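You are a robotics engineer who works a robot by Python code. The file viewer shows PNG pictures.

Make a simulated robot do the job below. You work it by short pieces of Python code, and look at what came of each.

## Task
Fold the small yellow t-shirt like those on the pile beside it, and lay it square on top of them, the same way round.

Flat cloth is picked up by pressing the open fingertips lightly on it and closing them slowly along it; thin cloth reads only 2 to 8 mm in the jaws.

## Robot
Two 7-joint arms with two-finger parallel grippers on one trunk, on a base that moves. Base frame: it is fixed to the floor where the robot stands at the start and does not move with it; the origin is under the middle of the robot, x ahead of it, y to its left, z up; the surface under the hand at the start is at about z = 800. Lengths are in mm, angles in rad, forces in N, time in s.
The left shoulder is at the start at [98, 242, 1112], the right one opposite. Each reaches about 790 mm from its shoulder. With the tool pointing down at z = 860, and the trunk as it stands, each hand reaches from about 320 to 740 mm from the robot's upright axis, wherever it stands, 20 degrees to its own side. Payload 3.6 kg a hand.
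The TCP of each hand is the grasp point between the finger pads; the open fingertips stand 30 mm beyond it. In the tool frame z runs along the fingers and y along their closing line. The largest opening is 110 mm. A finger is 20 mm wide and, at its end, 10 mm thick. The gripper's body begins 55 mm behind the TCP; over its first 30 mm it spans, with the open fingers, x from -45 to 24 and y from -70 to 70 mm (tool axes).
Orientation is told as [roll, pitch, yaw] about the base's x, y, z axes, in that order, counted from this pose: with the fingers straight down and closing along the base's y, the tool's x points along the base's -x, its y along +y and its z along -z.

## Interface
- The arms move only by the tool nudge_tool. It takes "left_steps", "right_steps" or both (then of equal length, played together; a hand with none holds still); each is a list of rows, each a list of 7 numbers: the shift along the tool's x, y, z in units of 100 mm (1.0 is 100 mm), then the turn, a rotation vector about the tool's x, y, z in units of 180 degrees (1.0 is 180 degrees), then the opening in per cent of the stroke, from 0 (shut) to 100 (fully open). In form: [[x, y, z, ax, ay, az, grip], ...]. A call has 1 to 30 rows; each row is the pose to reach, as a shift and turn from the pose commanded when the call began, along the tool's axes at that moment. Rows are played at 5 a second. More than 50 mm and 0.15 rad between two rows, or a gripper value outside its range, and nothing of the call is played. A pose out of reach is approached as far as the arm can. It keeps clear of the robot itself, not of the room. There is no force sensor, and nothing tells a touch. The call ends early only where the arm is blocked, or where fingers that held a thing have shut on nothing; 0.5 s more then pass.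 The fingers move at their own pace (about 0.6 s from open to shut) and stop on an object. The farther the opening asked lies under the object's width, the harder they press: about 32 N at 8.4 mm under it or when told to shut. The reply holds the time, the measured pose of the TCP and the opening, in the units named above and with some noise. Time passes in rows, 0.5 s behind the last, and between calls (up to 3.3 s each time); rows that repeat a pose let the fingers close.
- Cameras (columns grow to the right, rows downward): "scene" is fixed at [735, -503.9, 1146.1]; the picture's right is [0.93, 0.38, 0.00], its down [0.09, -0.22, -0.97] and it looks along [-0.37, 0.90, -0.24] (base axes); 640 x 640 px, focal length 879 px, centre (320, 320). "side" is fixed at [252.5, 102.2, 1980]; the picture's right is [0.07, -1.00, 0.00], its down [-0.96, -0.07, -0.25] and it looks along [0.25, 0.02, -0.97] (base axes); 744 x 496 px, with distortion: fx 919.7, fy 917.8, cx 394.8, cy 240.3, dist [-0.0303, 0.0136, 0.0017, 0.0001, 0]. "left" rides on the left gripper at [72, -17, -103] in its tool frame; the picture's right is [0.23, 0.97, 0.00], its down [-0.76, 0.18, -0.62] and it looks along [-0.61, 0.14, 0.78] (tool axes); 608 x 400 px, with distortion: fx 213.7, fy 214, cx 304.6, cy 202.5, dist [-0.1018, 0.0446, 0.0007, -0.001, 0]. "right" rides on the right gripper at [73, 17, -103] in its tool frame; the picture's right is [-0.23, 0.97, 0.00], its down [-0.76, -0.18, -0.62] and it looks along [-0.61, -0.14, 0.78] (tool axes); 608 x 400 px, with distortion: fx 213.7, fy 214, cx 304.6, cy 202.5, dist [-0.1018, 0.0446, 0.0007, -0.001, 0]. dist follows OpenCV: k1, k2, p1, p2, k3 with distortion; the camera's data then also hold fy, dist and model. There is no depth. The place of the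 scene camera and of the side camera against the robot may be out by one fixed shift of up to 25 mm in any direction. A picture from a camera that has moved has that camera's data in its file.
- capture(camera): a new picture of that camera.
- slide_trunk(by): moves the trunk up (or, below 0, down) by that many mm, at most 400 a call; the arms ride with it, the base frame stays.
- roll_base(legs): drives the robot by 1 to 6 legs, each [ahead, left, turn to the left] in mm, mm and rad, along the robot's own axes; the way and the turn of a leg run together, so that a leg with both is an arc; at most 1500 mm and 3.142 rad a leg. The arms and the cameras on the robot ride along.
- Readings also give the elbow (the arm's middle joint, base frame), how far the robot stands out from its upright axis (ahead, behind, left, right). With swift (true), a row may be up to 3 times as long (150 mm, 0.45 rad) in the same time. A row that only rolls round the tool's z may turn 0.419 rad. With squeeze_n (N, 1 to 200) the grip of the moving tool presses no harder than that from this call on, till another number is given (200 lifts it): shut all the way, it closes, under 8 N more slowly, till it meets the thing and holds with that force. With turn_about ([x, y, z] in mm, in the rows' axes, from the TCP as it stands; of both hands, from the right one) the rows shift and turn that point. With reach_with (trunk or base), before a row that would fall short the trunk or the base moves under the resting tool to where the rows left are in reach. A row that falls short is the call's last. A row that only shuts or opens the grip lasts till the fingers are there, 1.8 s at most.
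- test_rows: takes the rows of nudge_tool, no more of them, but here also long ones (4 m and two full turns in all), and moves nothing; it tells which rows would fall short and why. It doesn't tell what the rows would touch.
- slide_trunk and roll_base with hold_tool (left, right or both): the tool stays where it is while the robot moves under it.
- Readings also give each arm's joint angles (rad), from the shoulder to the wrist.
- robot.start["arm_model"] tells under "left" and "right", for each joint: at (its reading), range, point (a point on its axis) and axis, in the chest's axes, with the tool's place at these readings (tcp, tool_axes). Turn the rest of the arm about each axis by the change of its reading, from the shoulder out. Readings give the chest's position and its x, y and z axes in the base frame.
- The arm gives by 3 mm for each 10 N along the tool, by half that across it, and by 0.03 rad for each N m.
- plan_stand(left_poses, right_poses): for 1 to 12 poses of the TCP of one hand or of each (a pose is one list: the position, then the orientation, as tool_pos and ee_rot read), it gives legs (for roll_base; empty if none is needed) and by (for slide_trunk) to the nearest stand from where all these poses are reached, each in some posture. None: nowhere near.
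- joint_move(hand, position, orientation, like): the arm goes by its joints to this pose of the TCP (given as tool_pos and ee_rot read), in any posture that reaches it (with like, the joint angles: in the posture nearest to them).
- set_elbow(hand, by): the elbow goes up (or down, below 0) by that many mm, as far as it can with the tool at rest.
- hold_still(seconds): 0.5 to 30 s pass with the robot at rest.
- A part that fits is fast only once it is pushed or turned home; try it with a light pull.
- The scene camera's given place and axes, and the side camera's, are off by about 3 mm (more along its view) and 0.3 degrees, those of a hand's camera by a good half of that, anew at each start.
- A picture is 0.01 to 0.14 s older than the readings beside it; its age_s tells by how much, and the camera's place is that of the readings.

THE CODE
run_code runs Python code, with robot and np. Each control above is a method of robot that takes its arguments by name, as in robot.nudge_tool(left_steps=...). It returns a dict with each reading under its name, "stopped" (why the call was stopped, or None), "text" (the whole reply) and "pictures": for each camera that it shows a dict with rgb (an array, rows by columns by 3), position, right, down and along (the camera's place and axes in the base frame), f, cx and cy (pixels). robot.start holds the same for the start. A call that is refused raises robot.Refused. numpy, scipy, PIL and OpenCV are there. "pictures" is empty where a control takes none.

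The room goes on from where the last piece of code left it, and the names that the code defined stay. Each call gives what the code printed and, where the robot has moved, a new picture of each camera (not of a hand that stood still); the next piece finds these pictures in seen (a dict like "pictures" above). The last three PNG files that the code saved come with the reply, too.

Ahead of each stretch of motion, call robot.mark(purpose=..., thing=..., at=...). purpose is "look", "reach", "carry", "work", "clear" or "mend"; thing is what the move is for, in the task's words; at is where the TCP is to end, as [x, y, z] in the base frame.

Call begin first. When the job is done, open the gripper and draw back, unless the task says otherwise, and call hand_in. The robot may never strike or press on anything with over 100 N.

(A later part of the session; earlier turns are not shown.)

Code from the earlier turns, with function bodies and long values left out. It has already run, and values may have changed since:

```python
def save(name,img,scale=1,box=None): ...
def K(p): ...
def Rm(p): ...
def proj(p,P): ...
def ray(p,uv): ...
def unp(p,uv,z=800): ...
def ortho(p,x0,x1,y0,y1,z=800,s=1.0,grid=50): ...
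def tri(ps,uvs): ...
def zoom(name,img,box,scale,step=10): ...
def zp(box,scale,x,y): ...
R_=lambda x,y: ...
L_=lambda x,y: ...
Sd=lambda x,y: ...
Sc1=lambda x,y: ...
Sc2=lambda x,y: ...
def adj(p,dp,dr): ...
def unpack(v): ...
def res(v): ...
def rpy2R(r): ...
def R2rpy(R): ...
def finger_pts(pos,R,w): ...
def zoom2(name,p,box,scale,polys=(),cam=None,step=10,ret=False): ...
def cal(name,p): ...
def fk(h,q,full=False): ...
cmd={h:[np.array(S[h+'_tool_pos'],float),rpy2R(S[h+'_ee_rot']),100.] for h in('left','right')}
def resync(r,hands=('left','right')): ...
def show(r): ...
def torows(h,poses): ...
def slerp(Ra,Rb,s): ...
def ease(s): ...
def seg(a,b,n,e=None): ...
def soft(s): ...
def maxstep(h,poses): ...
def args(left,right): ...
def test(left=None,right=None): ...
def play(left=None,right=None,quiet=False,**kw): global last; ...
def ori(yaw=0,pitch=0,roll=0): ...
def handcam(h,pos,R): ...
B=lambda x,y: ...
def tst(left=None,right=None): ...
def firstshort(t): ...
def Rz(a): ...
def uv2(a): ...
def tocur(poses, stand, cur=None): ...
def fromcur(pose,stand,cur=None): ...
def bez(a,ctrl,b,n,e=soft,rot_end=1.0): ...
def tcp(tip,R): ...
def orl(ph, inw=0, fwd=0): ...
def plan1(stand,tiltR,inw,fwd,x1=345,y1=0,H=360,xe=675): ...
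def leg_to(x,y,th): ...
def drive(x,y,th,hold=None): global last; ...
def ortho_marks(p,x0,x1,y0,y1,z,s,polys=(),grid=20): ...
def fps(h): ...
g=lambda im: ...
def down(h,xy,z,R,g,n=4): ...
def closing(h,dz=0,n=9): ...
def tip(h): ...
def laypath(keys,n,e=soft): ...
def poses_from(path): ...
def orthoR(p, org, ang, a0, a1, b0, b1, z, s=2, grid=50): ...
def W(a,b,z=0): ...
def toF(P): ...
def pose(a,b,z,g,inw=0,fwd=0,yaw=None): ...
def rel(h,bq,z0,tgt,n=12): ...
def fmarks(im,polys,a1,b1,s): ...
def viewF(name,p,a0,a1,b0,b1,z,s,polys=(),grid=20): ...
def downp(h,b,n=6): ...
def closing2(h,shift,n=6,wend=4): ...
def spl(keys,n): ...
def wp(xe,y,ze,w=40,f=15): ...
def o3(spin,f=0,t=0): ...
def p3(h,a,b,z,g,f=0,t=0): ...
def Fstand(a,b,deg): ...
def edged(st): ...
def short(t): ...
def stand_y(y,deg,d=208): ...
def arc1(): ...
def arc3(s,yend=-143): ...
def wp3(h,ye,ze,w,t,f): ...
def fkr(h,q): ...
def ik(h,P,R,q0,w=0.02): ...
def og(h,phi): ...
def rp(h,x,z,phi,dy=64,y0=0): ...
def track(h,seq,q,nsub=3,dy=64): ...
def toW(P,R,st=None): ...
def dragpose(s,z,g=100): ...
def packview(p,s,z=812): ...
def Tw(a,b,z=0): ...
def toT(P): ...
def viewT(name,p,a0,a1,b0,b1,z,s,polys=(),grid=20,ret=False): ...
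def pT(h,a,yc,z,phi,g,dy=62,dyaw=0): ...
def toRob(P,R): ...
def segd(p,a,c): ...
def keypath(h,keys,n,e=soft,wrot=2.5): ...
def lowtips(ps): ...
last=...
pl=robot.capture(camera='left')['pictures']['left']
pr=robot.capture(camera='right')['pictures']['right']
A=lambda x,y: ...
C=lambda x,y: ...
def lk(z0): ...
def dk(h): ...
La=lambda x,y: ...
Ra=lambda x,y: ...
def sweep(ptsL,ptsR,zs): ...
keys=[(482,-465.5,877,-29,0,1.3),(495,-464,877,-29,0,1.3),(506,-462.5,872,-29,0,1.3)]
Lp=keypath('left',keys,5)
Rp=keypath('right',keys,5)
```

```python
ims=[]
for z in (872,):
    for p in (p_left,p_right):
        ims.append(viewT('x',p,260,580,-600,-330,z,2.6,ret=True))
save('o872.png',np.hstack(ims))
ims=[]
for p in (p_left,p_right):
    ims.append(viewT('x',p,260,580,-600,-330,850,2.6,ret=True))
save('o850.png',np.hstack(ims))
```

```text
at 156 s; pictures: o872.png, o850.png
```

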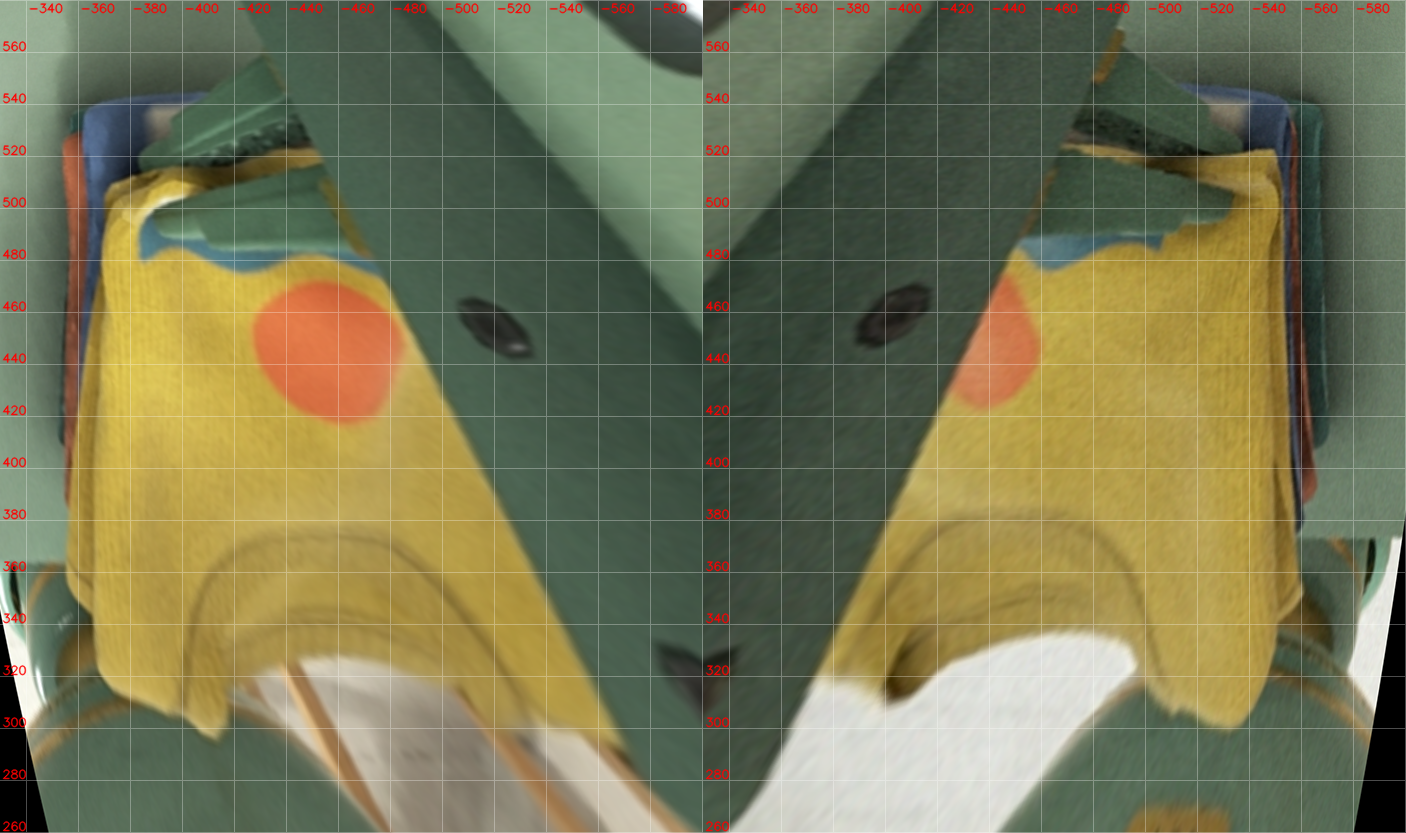

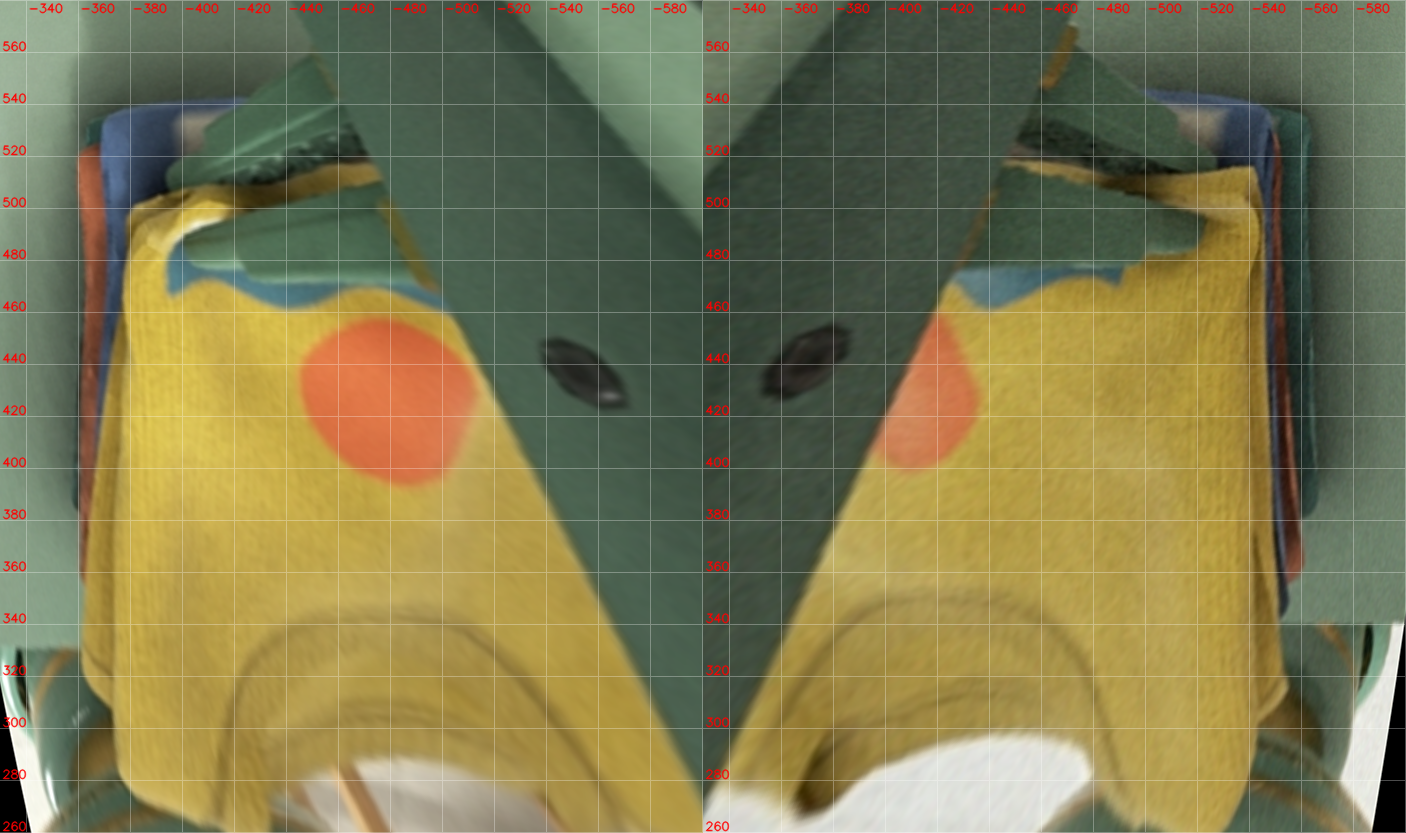

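```python
rows=[(506.5,873.5,-28.5,18),(509,876,-26.5,26),(515,879,-22,32),(523,882,-16,38),(532,884,-10,44),(541,885,-5,48),(549,886,-2,50),(554,888,0,50)]
Lp=[pT('left',a,-462.5,z,ph,g,62,1.3) for a,z,ph,g in rows]; Rp=[pT('right',a,-462.5,z,ph,g,62,1.3) for a,z,ph,g in rows]
t=tst(Lp,Rp); print(t, maxstep('left',Lp),maxstep('right',Rp))
for a,z,ph,g in rows:
    w=g*1.1/2; c,s=np.cos(np.radians(ph)),np.sin(np.radians(ph))
    print('near in',round(a-w*c),round(z-w*s),'far in',round(a+w*c),round(z+w*s),'far out z',round(z+(w+10)*s))
if t.startswith('every'):
    robot.mark(purpose='clear',thing='small yellow t-shirt',at=[float(x) for x in Rp[-1][0]])
    r=play(Lp,Rp)
    for k in ('left','right'):
        p=robot.capture(camera=k)['pictures'][k]
        globals()['p_'+k]=p
        zoom('now_'+k+'.png',p['rgb'],(100,0,520,260),3)
```

```text
every row is in reach (np.float64(6.5), 0.105) (np.float64(6.5), 0.105)
near in 498 878 far in 515 869 far out z 864
near in 496 882 far in 522 870 far out z 865
near in 499 886 far in 531 872 far out z 869
near in 503 888 far in 543 876 far out z 873
near in 508 888 far in 556 880 far out z 878
near in 515 887 far in 567 883 far out z 882
near in 522 887 far in 576 885 far out z 885
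near in 526 888 far in 582 888 far out z 888
t 158.9 stopped None
left [ 497.1 -467.8  921.2] d [ 0.  -0.5  0.2] rpy [0.002, 0.003, -1.686] w 53.2 q [1.689, 0.22, -1.381, 1.157, 2.11, -2.075, 0.079] elb [331.2, -231.9, 1083.9]
right [ 480.3 -594.4  918.4] d [ 1.  -0.4  0.4] rpy [-0.003, 0.002, 1.457] w 55.7 q [1.655, 0.166, -1.323, 1.115, 2.07, -2.115, 0.044] elb [255.1, -774.0, 1075.1]
base [-114.5, -455.2, -0.141] chest [-34.0, -464.7, 1114.6] [0.9658, -0.1371, -0.2202] trunk [-229.0, 534.0] out [660.0, 320.0, 350.0, 340.0]
at 159 s; pictures: scene, right, left, side, now_left.png, now_right.png
```

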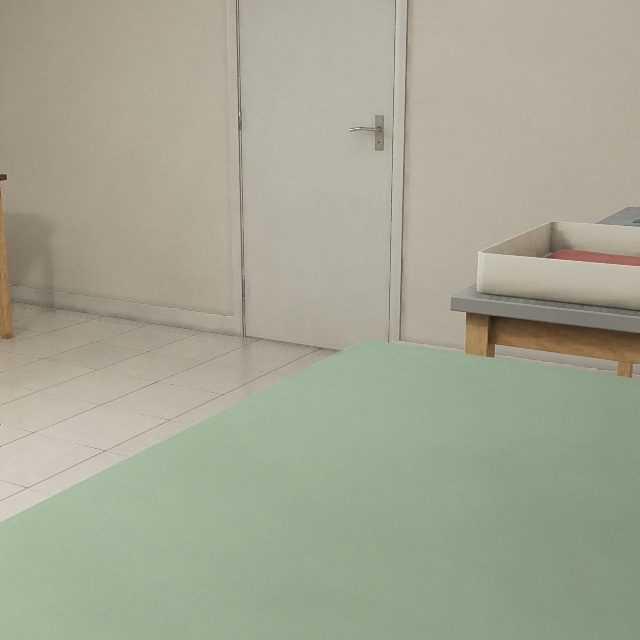

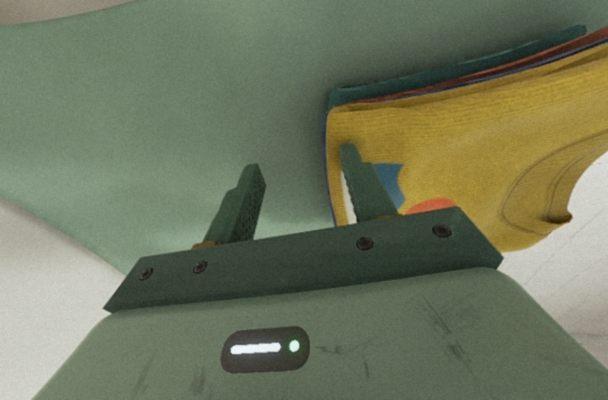

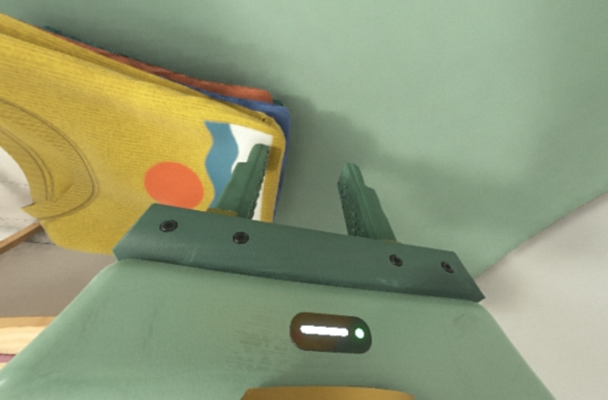

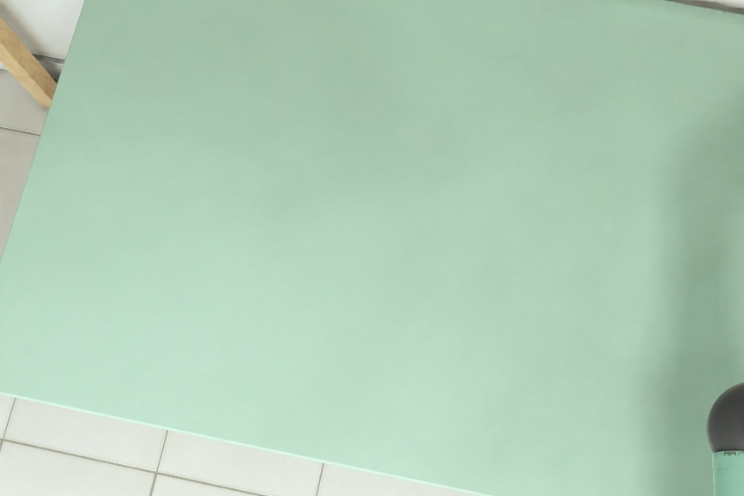

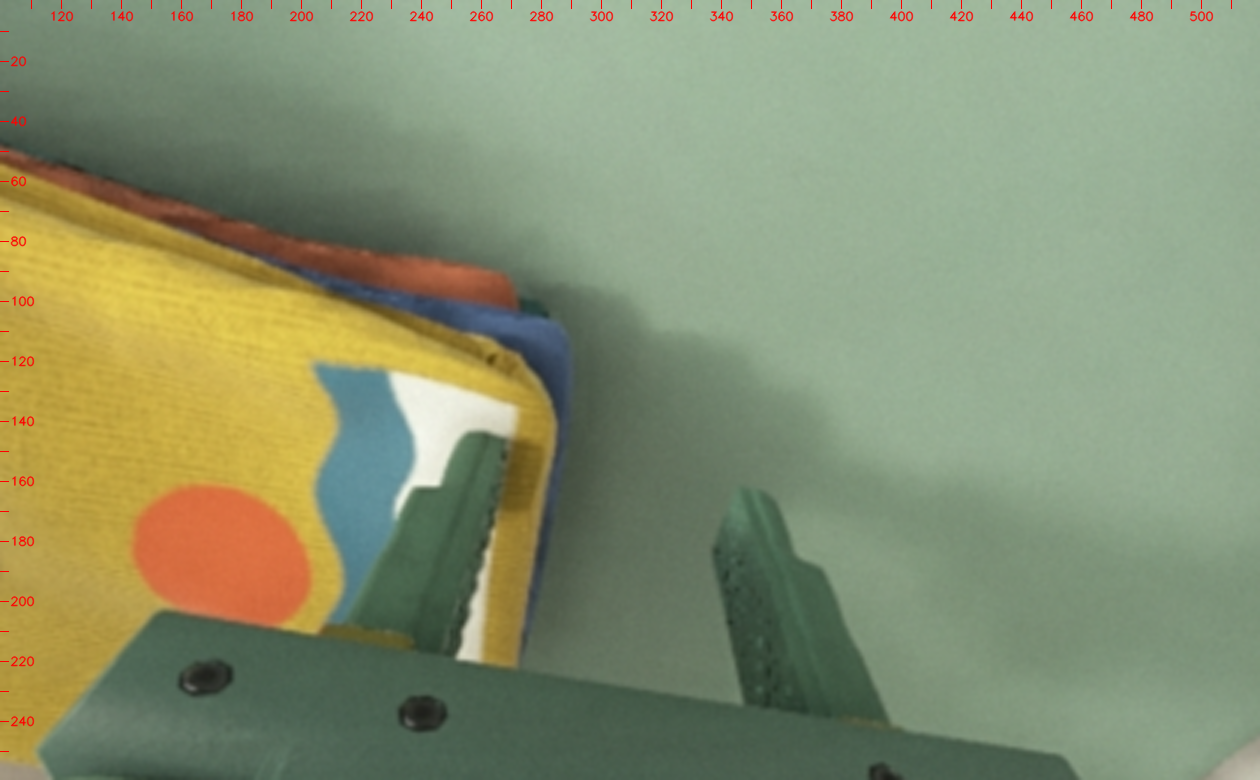

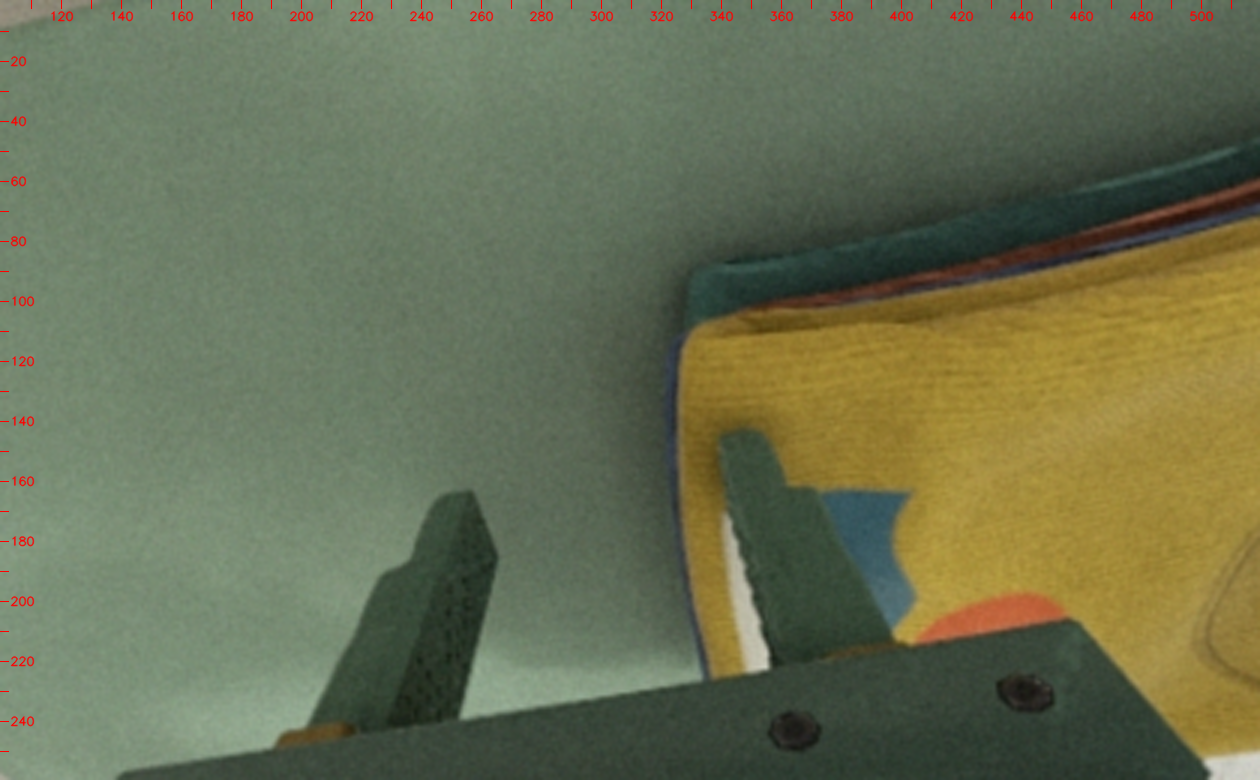

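```python
keys=[(554,-462.5,888,0,50,1.3),(550,-462.5,925,0,65,1.3),(500,-462.5,985,0,90,1.3),(420,-462.5,1010,0,100,1.3)]
Lp=keypath('left',keys,9); Rp=keypath('right',keys,9)
Lp=[(p,R,float(min(100,g))) for p,R,g in Lp]; Rp=[(p,R,float(min(100,g))) for p,R,g in Rp]
t=tst(Lp,Rp); print(t, maxstep('left',Lp),maxstep('right',Rp))
if t.startswith('every'):
    robot.mark(purpose='clear',thing='small yellow t-shirt',at=[float(x) for x in Rp[-1][0]])
    r=play(Lp,Rp)
    for k in ('left','right'):
        p=robot.capture(camera=k)['pictures'][k]
        globals()['p_'+k]=p
        zoom('now_'+k+'.png',p['rgb'],(150,20,460,250),4)
    save('o872.png',np.hstack([viewT('x',p,260,580,-600,-330,872,2.6,ret=True) for p in (p_left,p_right)]))
```

```text
every row is in reach (np.float64(29.0), 0.0) (np.float64(29.0), 0.0)
t 161.2 stopped None
left [ 364.7 -448.7 1043. ] d [0.3 0.2 0. ] rpy [0.002, -0.004, -1.684] w 110.0 q [2.016, 0.426, -1.459, 1.763, 2.553, -2.14, 0.564] elb [318.1, -166.9, 1180.9]
right [ 347.5 -576.5 1040. ] d [ 0.9 -0.9  0. ] rpy [0.004, -0.004, 1.452] w 107.6 q [1.974, 0.375, -1.417, 1.73, 2.55, -2.189, 0.564] elb [230.1, -835.0, 1171.1]
base [-114.5, -455.2, -0.141] chest [-34.1, -464.5, 1116.0] [0.966, -0.1371, -0.219] trunk [-229.0, 534.0] out [540.0, 320.0, 400.0, 390.0]
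at 161 s; pictures: scene, right, left, side, now_left.png, now_right.png, o872.png
```

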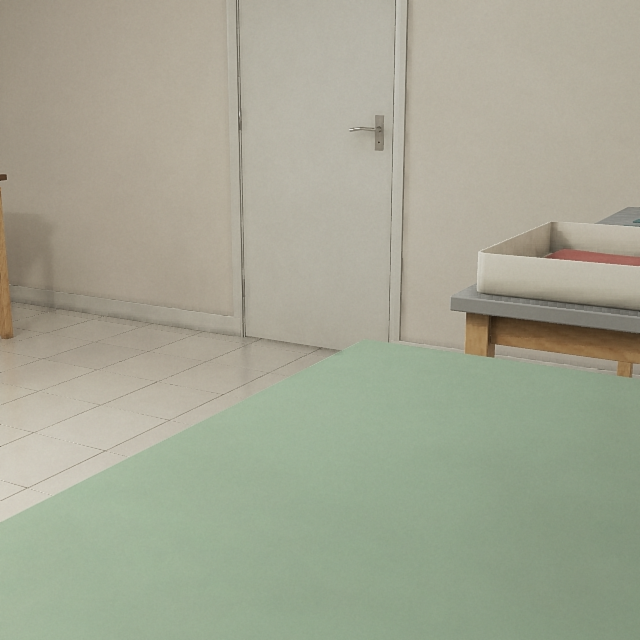

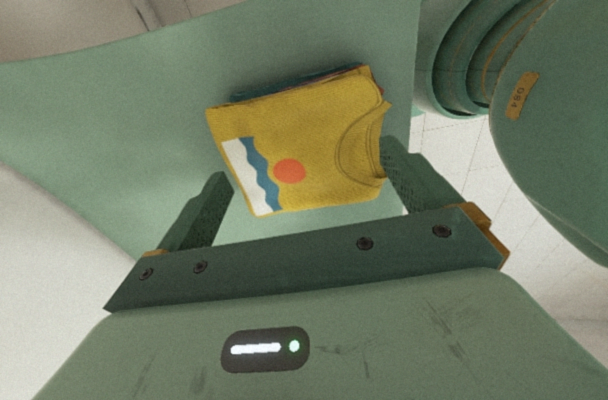

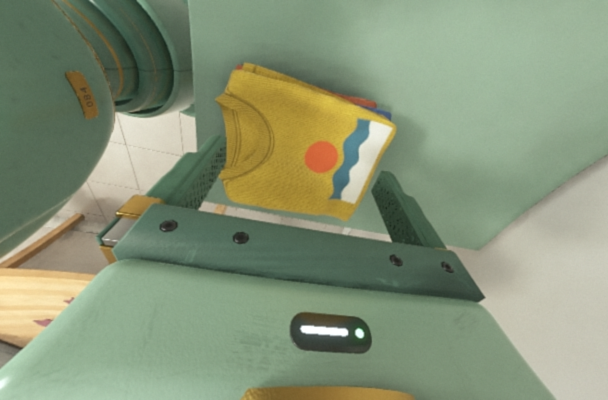

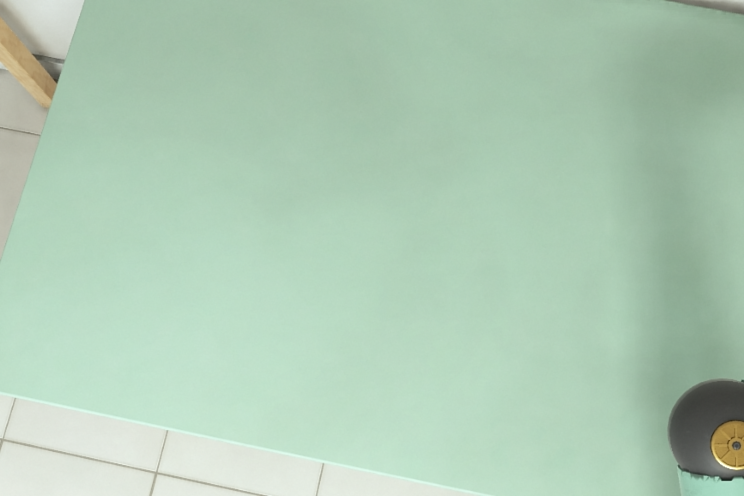

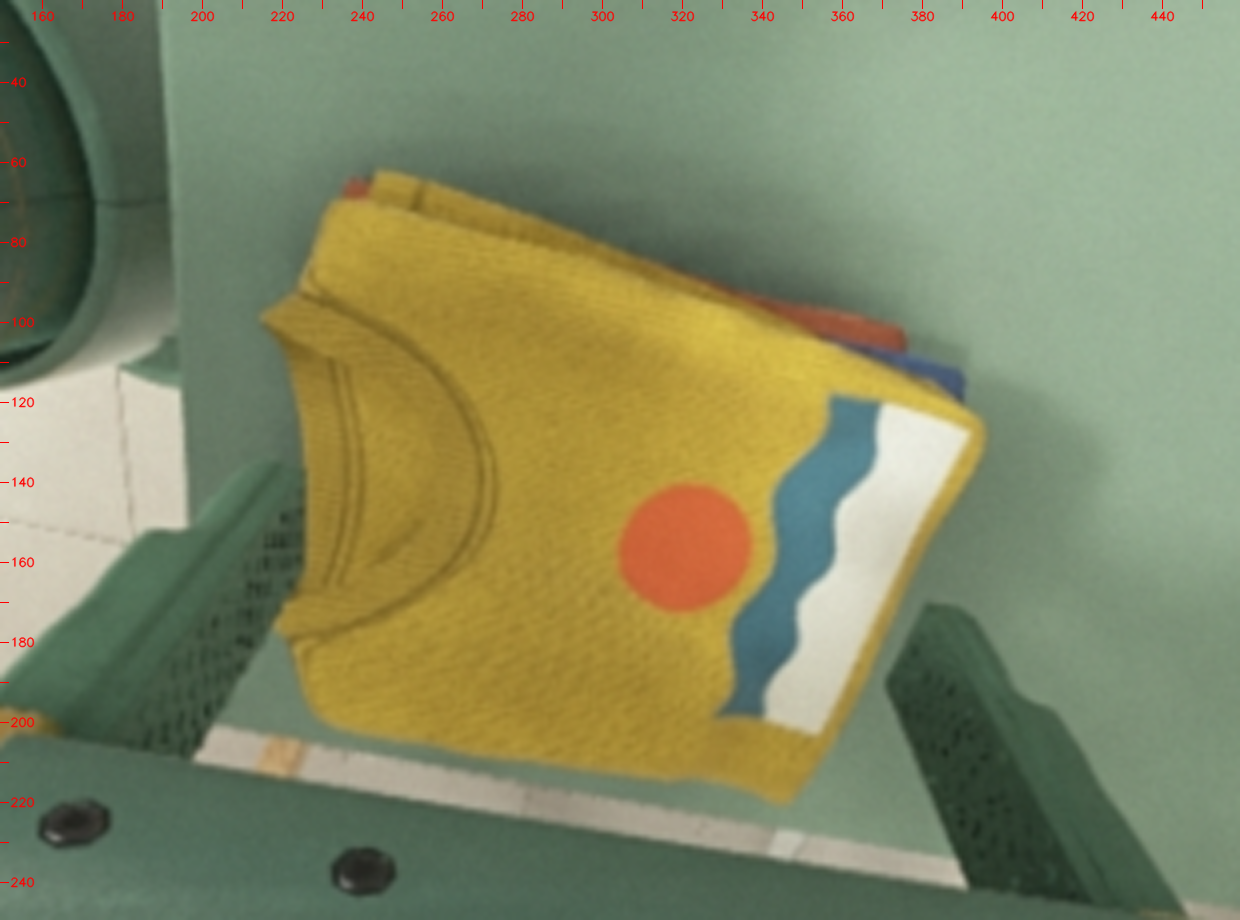

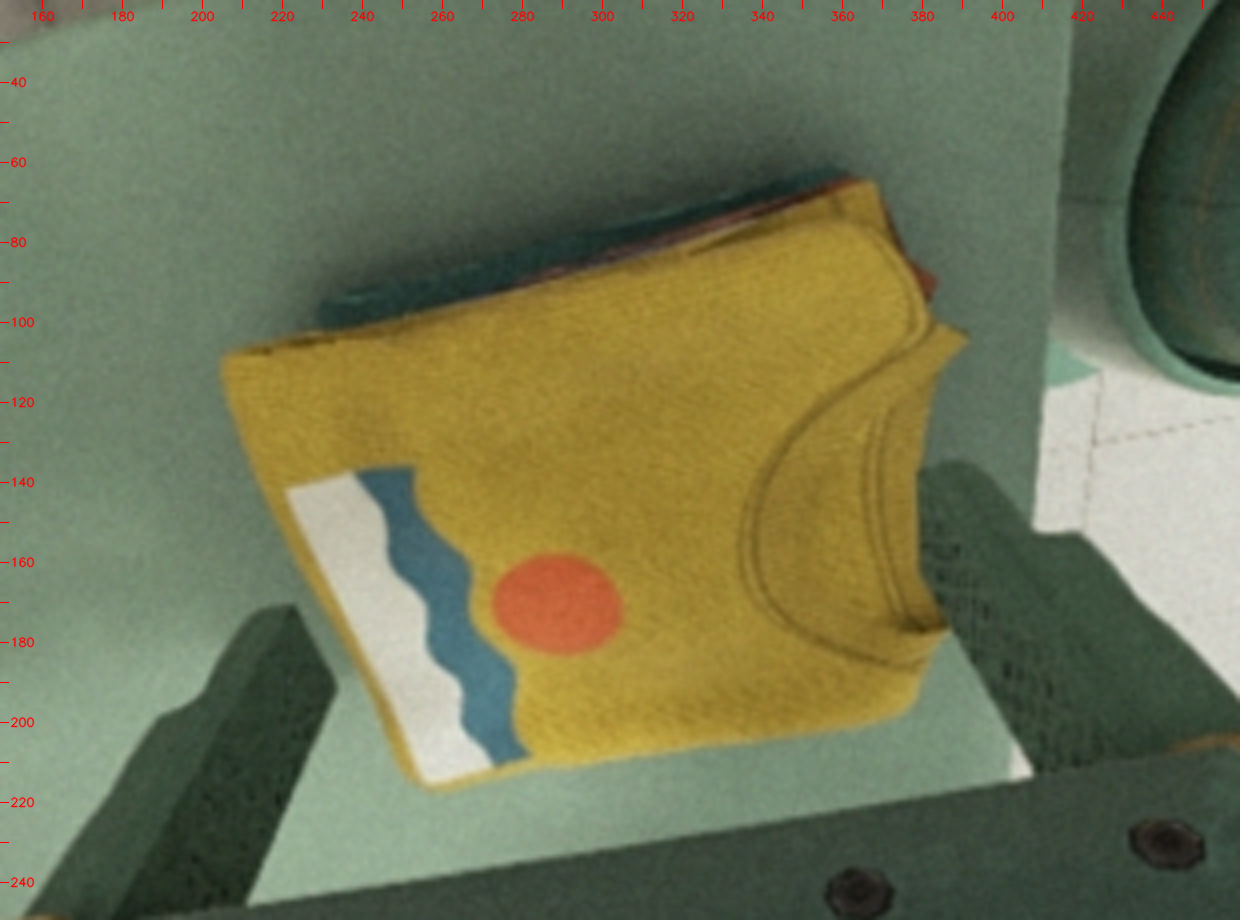

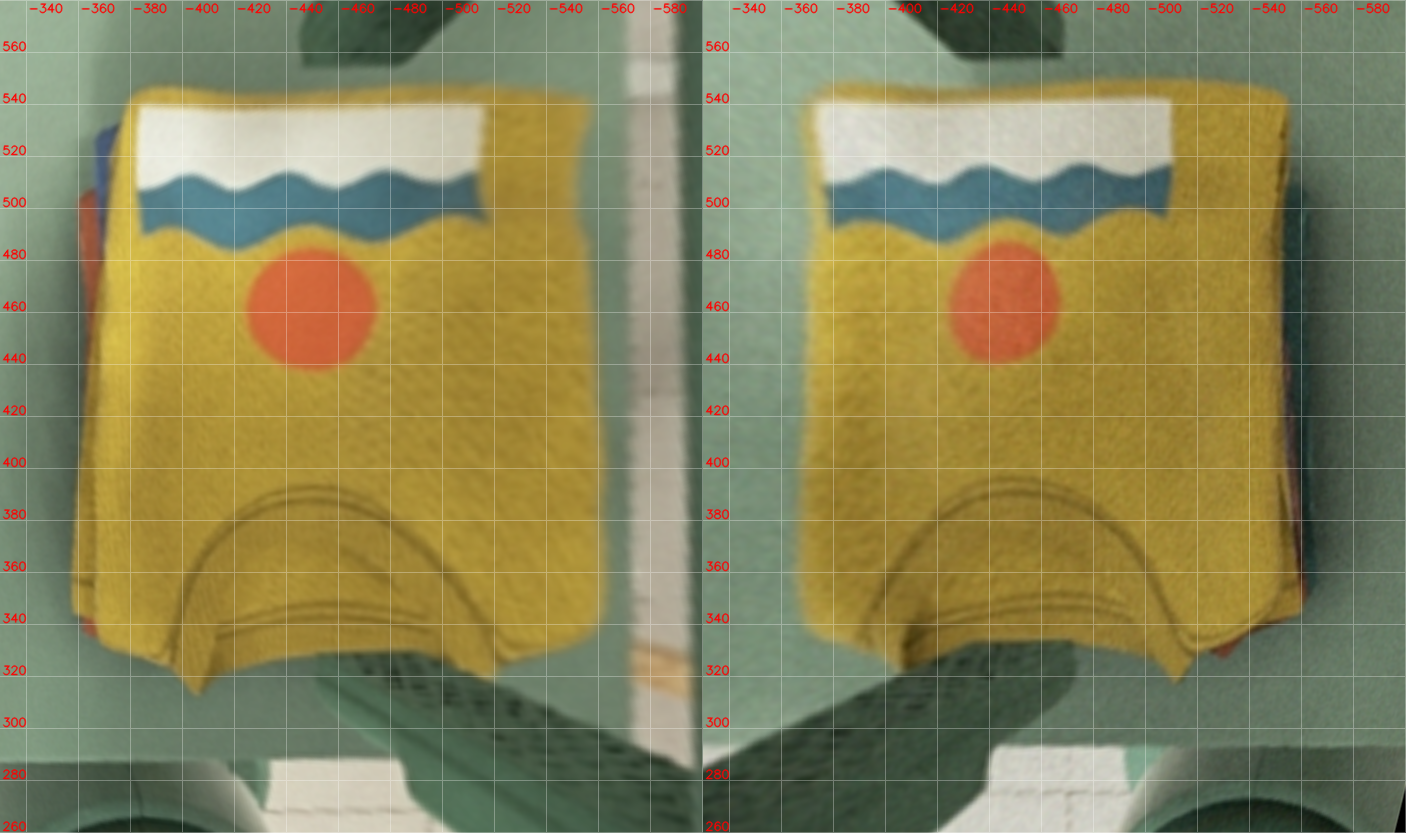

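```python
pts={'sun':((320.7,156.5),(288.8,170.5)),'print far-left':((392,127),(256,215.5)),'print far-right':((354.5,203),(221,141.5)),
'print near-left':((357,118),(282.5,208.5)),'print near-right':((328.5,198),(253,136.5)),'collar tip L':((214.5,98.5),(386,177)),'collar tip R':((217.5,176),(391.5,104.5)),
'seam apex':((273.5,139),(335,153)),'fold corner R':((347.5,220),(204.5,108))}
for k,(a,b) in pts.items():
    X,e=tri([p_left,p_right],[np.array(a,float),np.array(b,float)]); print(k,np.round(toT(X),0),e)
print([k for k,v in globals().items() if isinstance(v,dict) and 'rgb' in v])
import glob,os
print(sorted(glob.glob('*.png'),key=os.path.getmtime)[-30:])
```

```text
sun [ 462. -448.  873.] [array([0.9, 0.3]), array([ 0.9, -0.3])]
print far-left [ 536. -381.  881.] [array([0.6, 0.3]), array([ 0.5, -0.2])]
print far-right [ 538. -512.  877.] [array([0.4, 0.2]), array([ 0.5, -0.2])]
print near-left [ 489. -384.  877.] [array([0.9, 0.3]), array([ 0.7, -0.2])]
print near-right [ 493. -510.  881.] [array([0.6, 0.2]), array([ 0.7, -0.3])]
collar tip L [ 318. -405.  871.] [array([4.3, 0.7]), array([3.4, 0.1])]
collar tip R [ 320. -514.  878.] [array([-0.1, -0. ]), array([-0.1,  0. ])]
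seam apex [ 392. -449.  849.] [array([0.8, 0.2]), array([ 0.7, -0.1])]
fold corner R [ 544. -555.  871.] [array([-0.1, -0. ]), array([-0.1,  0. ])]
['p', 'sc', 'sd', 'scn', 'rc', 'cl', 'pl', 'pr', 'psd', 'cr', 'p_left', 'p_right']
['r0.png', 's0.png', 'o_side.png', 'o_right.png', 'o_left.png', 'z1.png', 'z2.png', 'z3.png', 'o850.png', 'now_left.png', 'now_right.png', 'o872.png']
at 161 s; pictures: none, as the robot has not moved
```

```python
for k in ('pl','pr','rc','cl','cr'):
    print(k,np.round(toT(np.array(globals()[k]['position'])),0))
save('cmp.png',np.vstack([np.hstack([viewT('x',p,260,580,-600,-330,853,2.0,ret=True) for p in (pl,pr)]),np.hstack([viewT('x',p,260,580,-600,-330,853,2.0,ret=True) for p in (p_left,p_right)])]))
save('cmp2.png',np.vstack([np.hstack([viewT('x',p,260,580,-600,-330,812,2.0,ret=True) for p in (pl,pr)]),np.hstack([viewT('x',p,260,580,-600,-330,812,2.0,ret=True) for p in (p_left,p_right)])]))
```

```text
pl [ 67. -30. 809.]
pr [  86. -373.  891.]
rc [ 723.  102. 1022.]
cl [ 529. -330. 1002.]
cr [ 536. -599. 1002.]
at 161 s; pictures: cmp.png, cmp2.png
```

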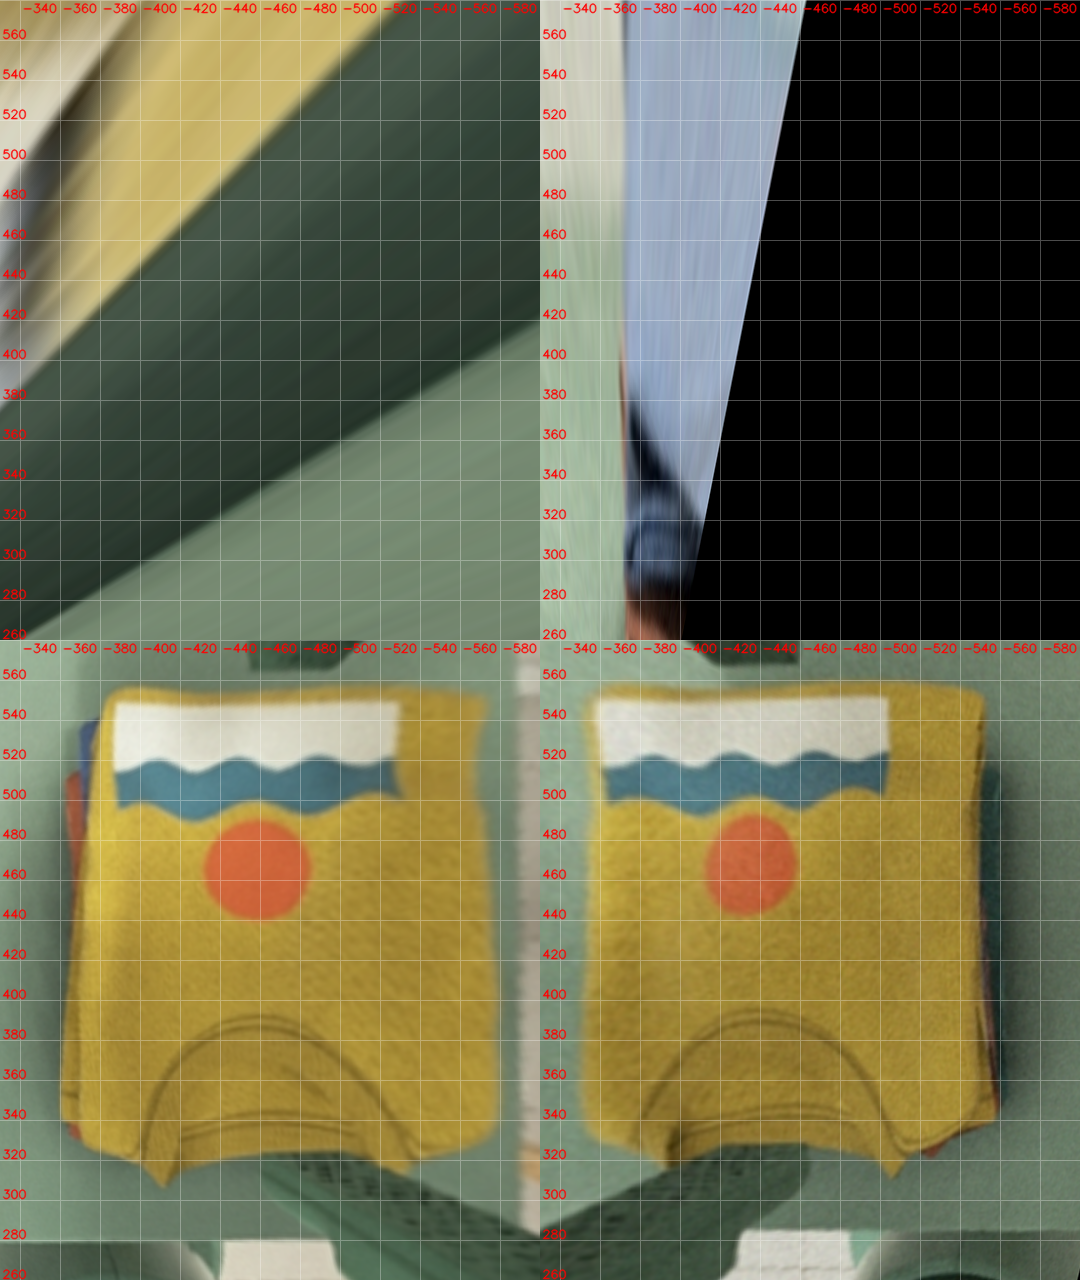

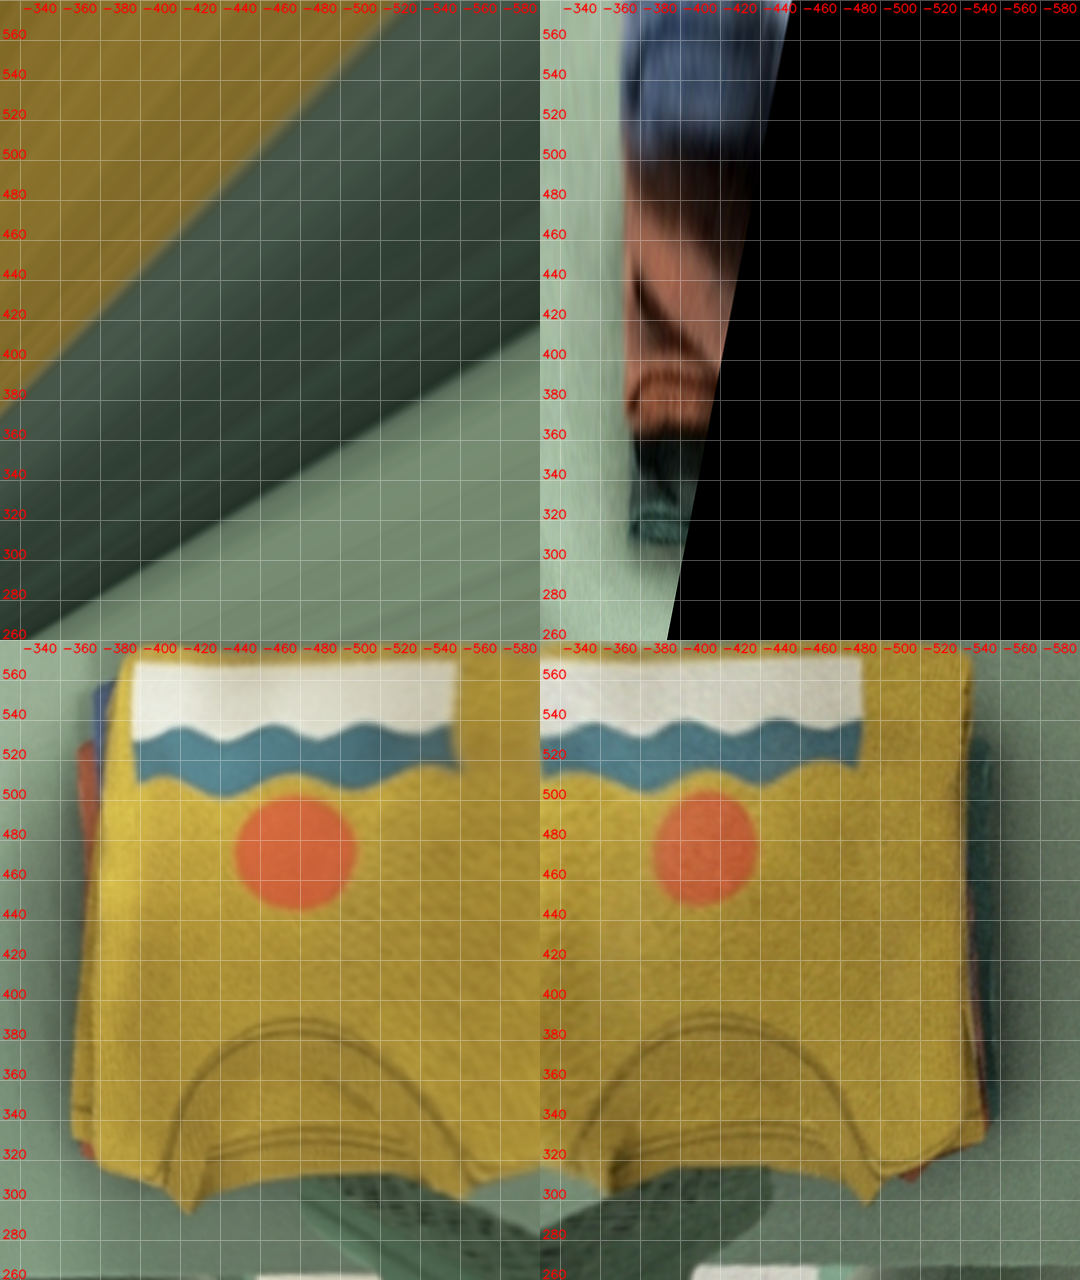

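Request:
hand_in()

```text
Handed in.
```

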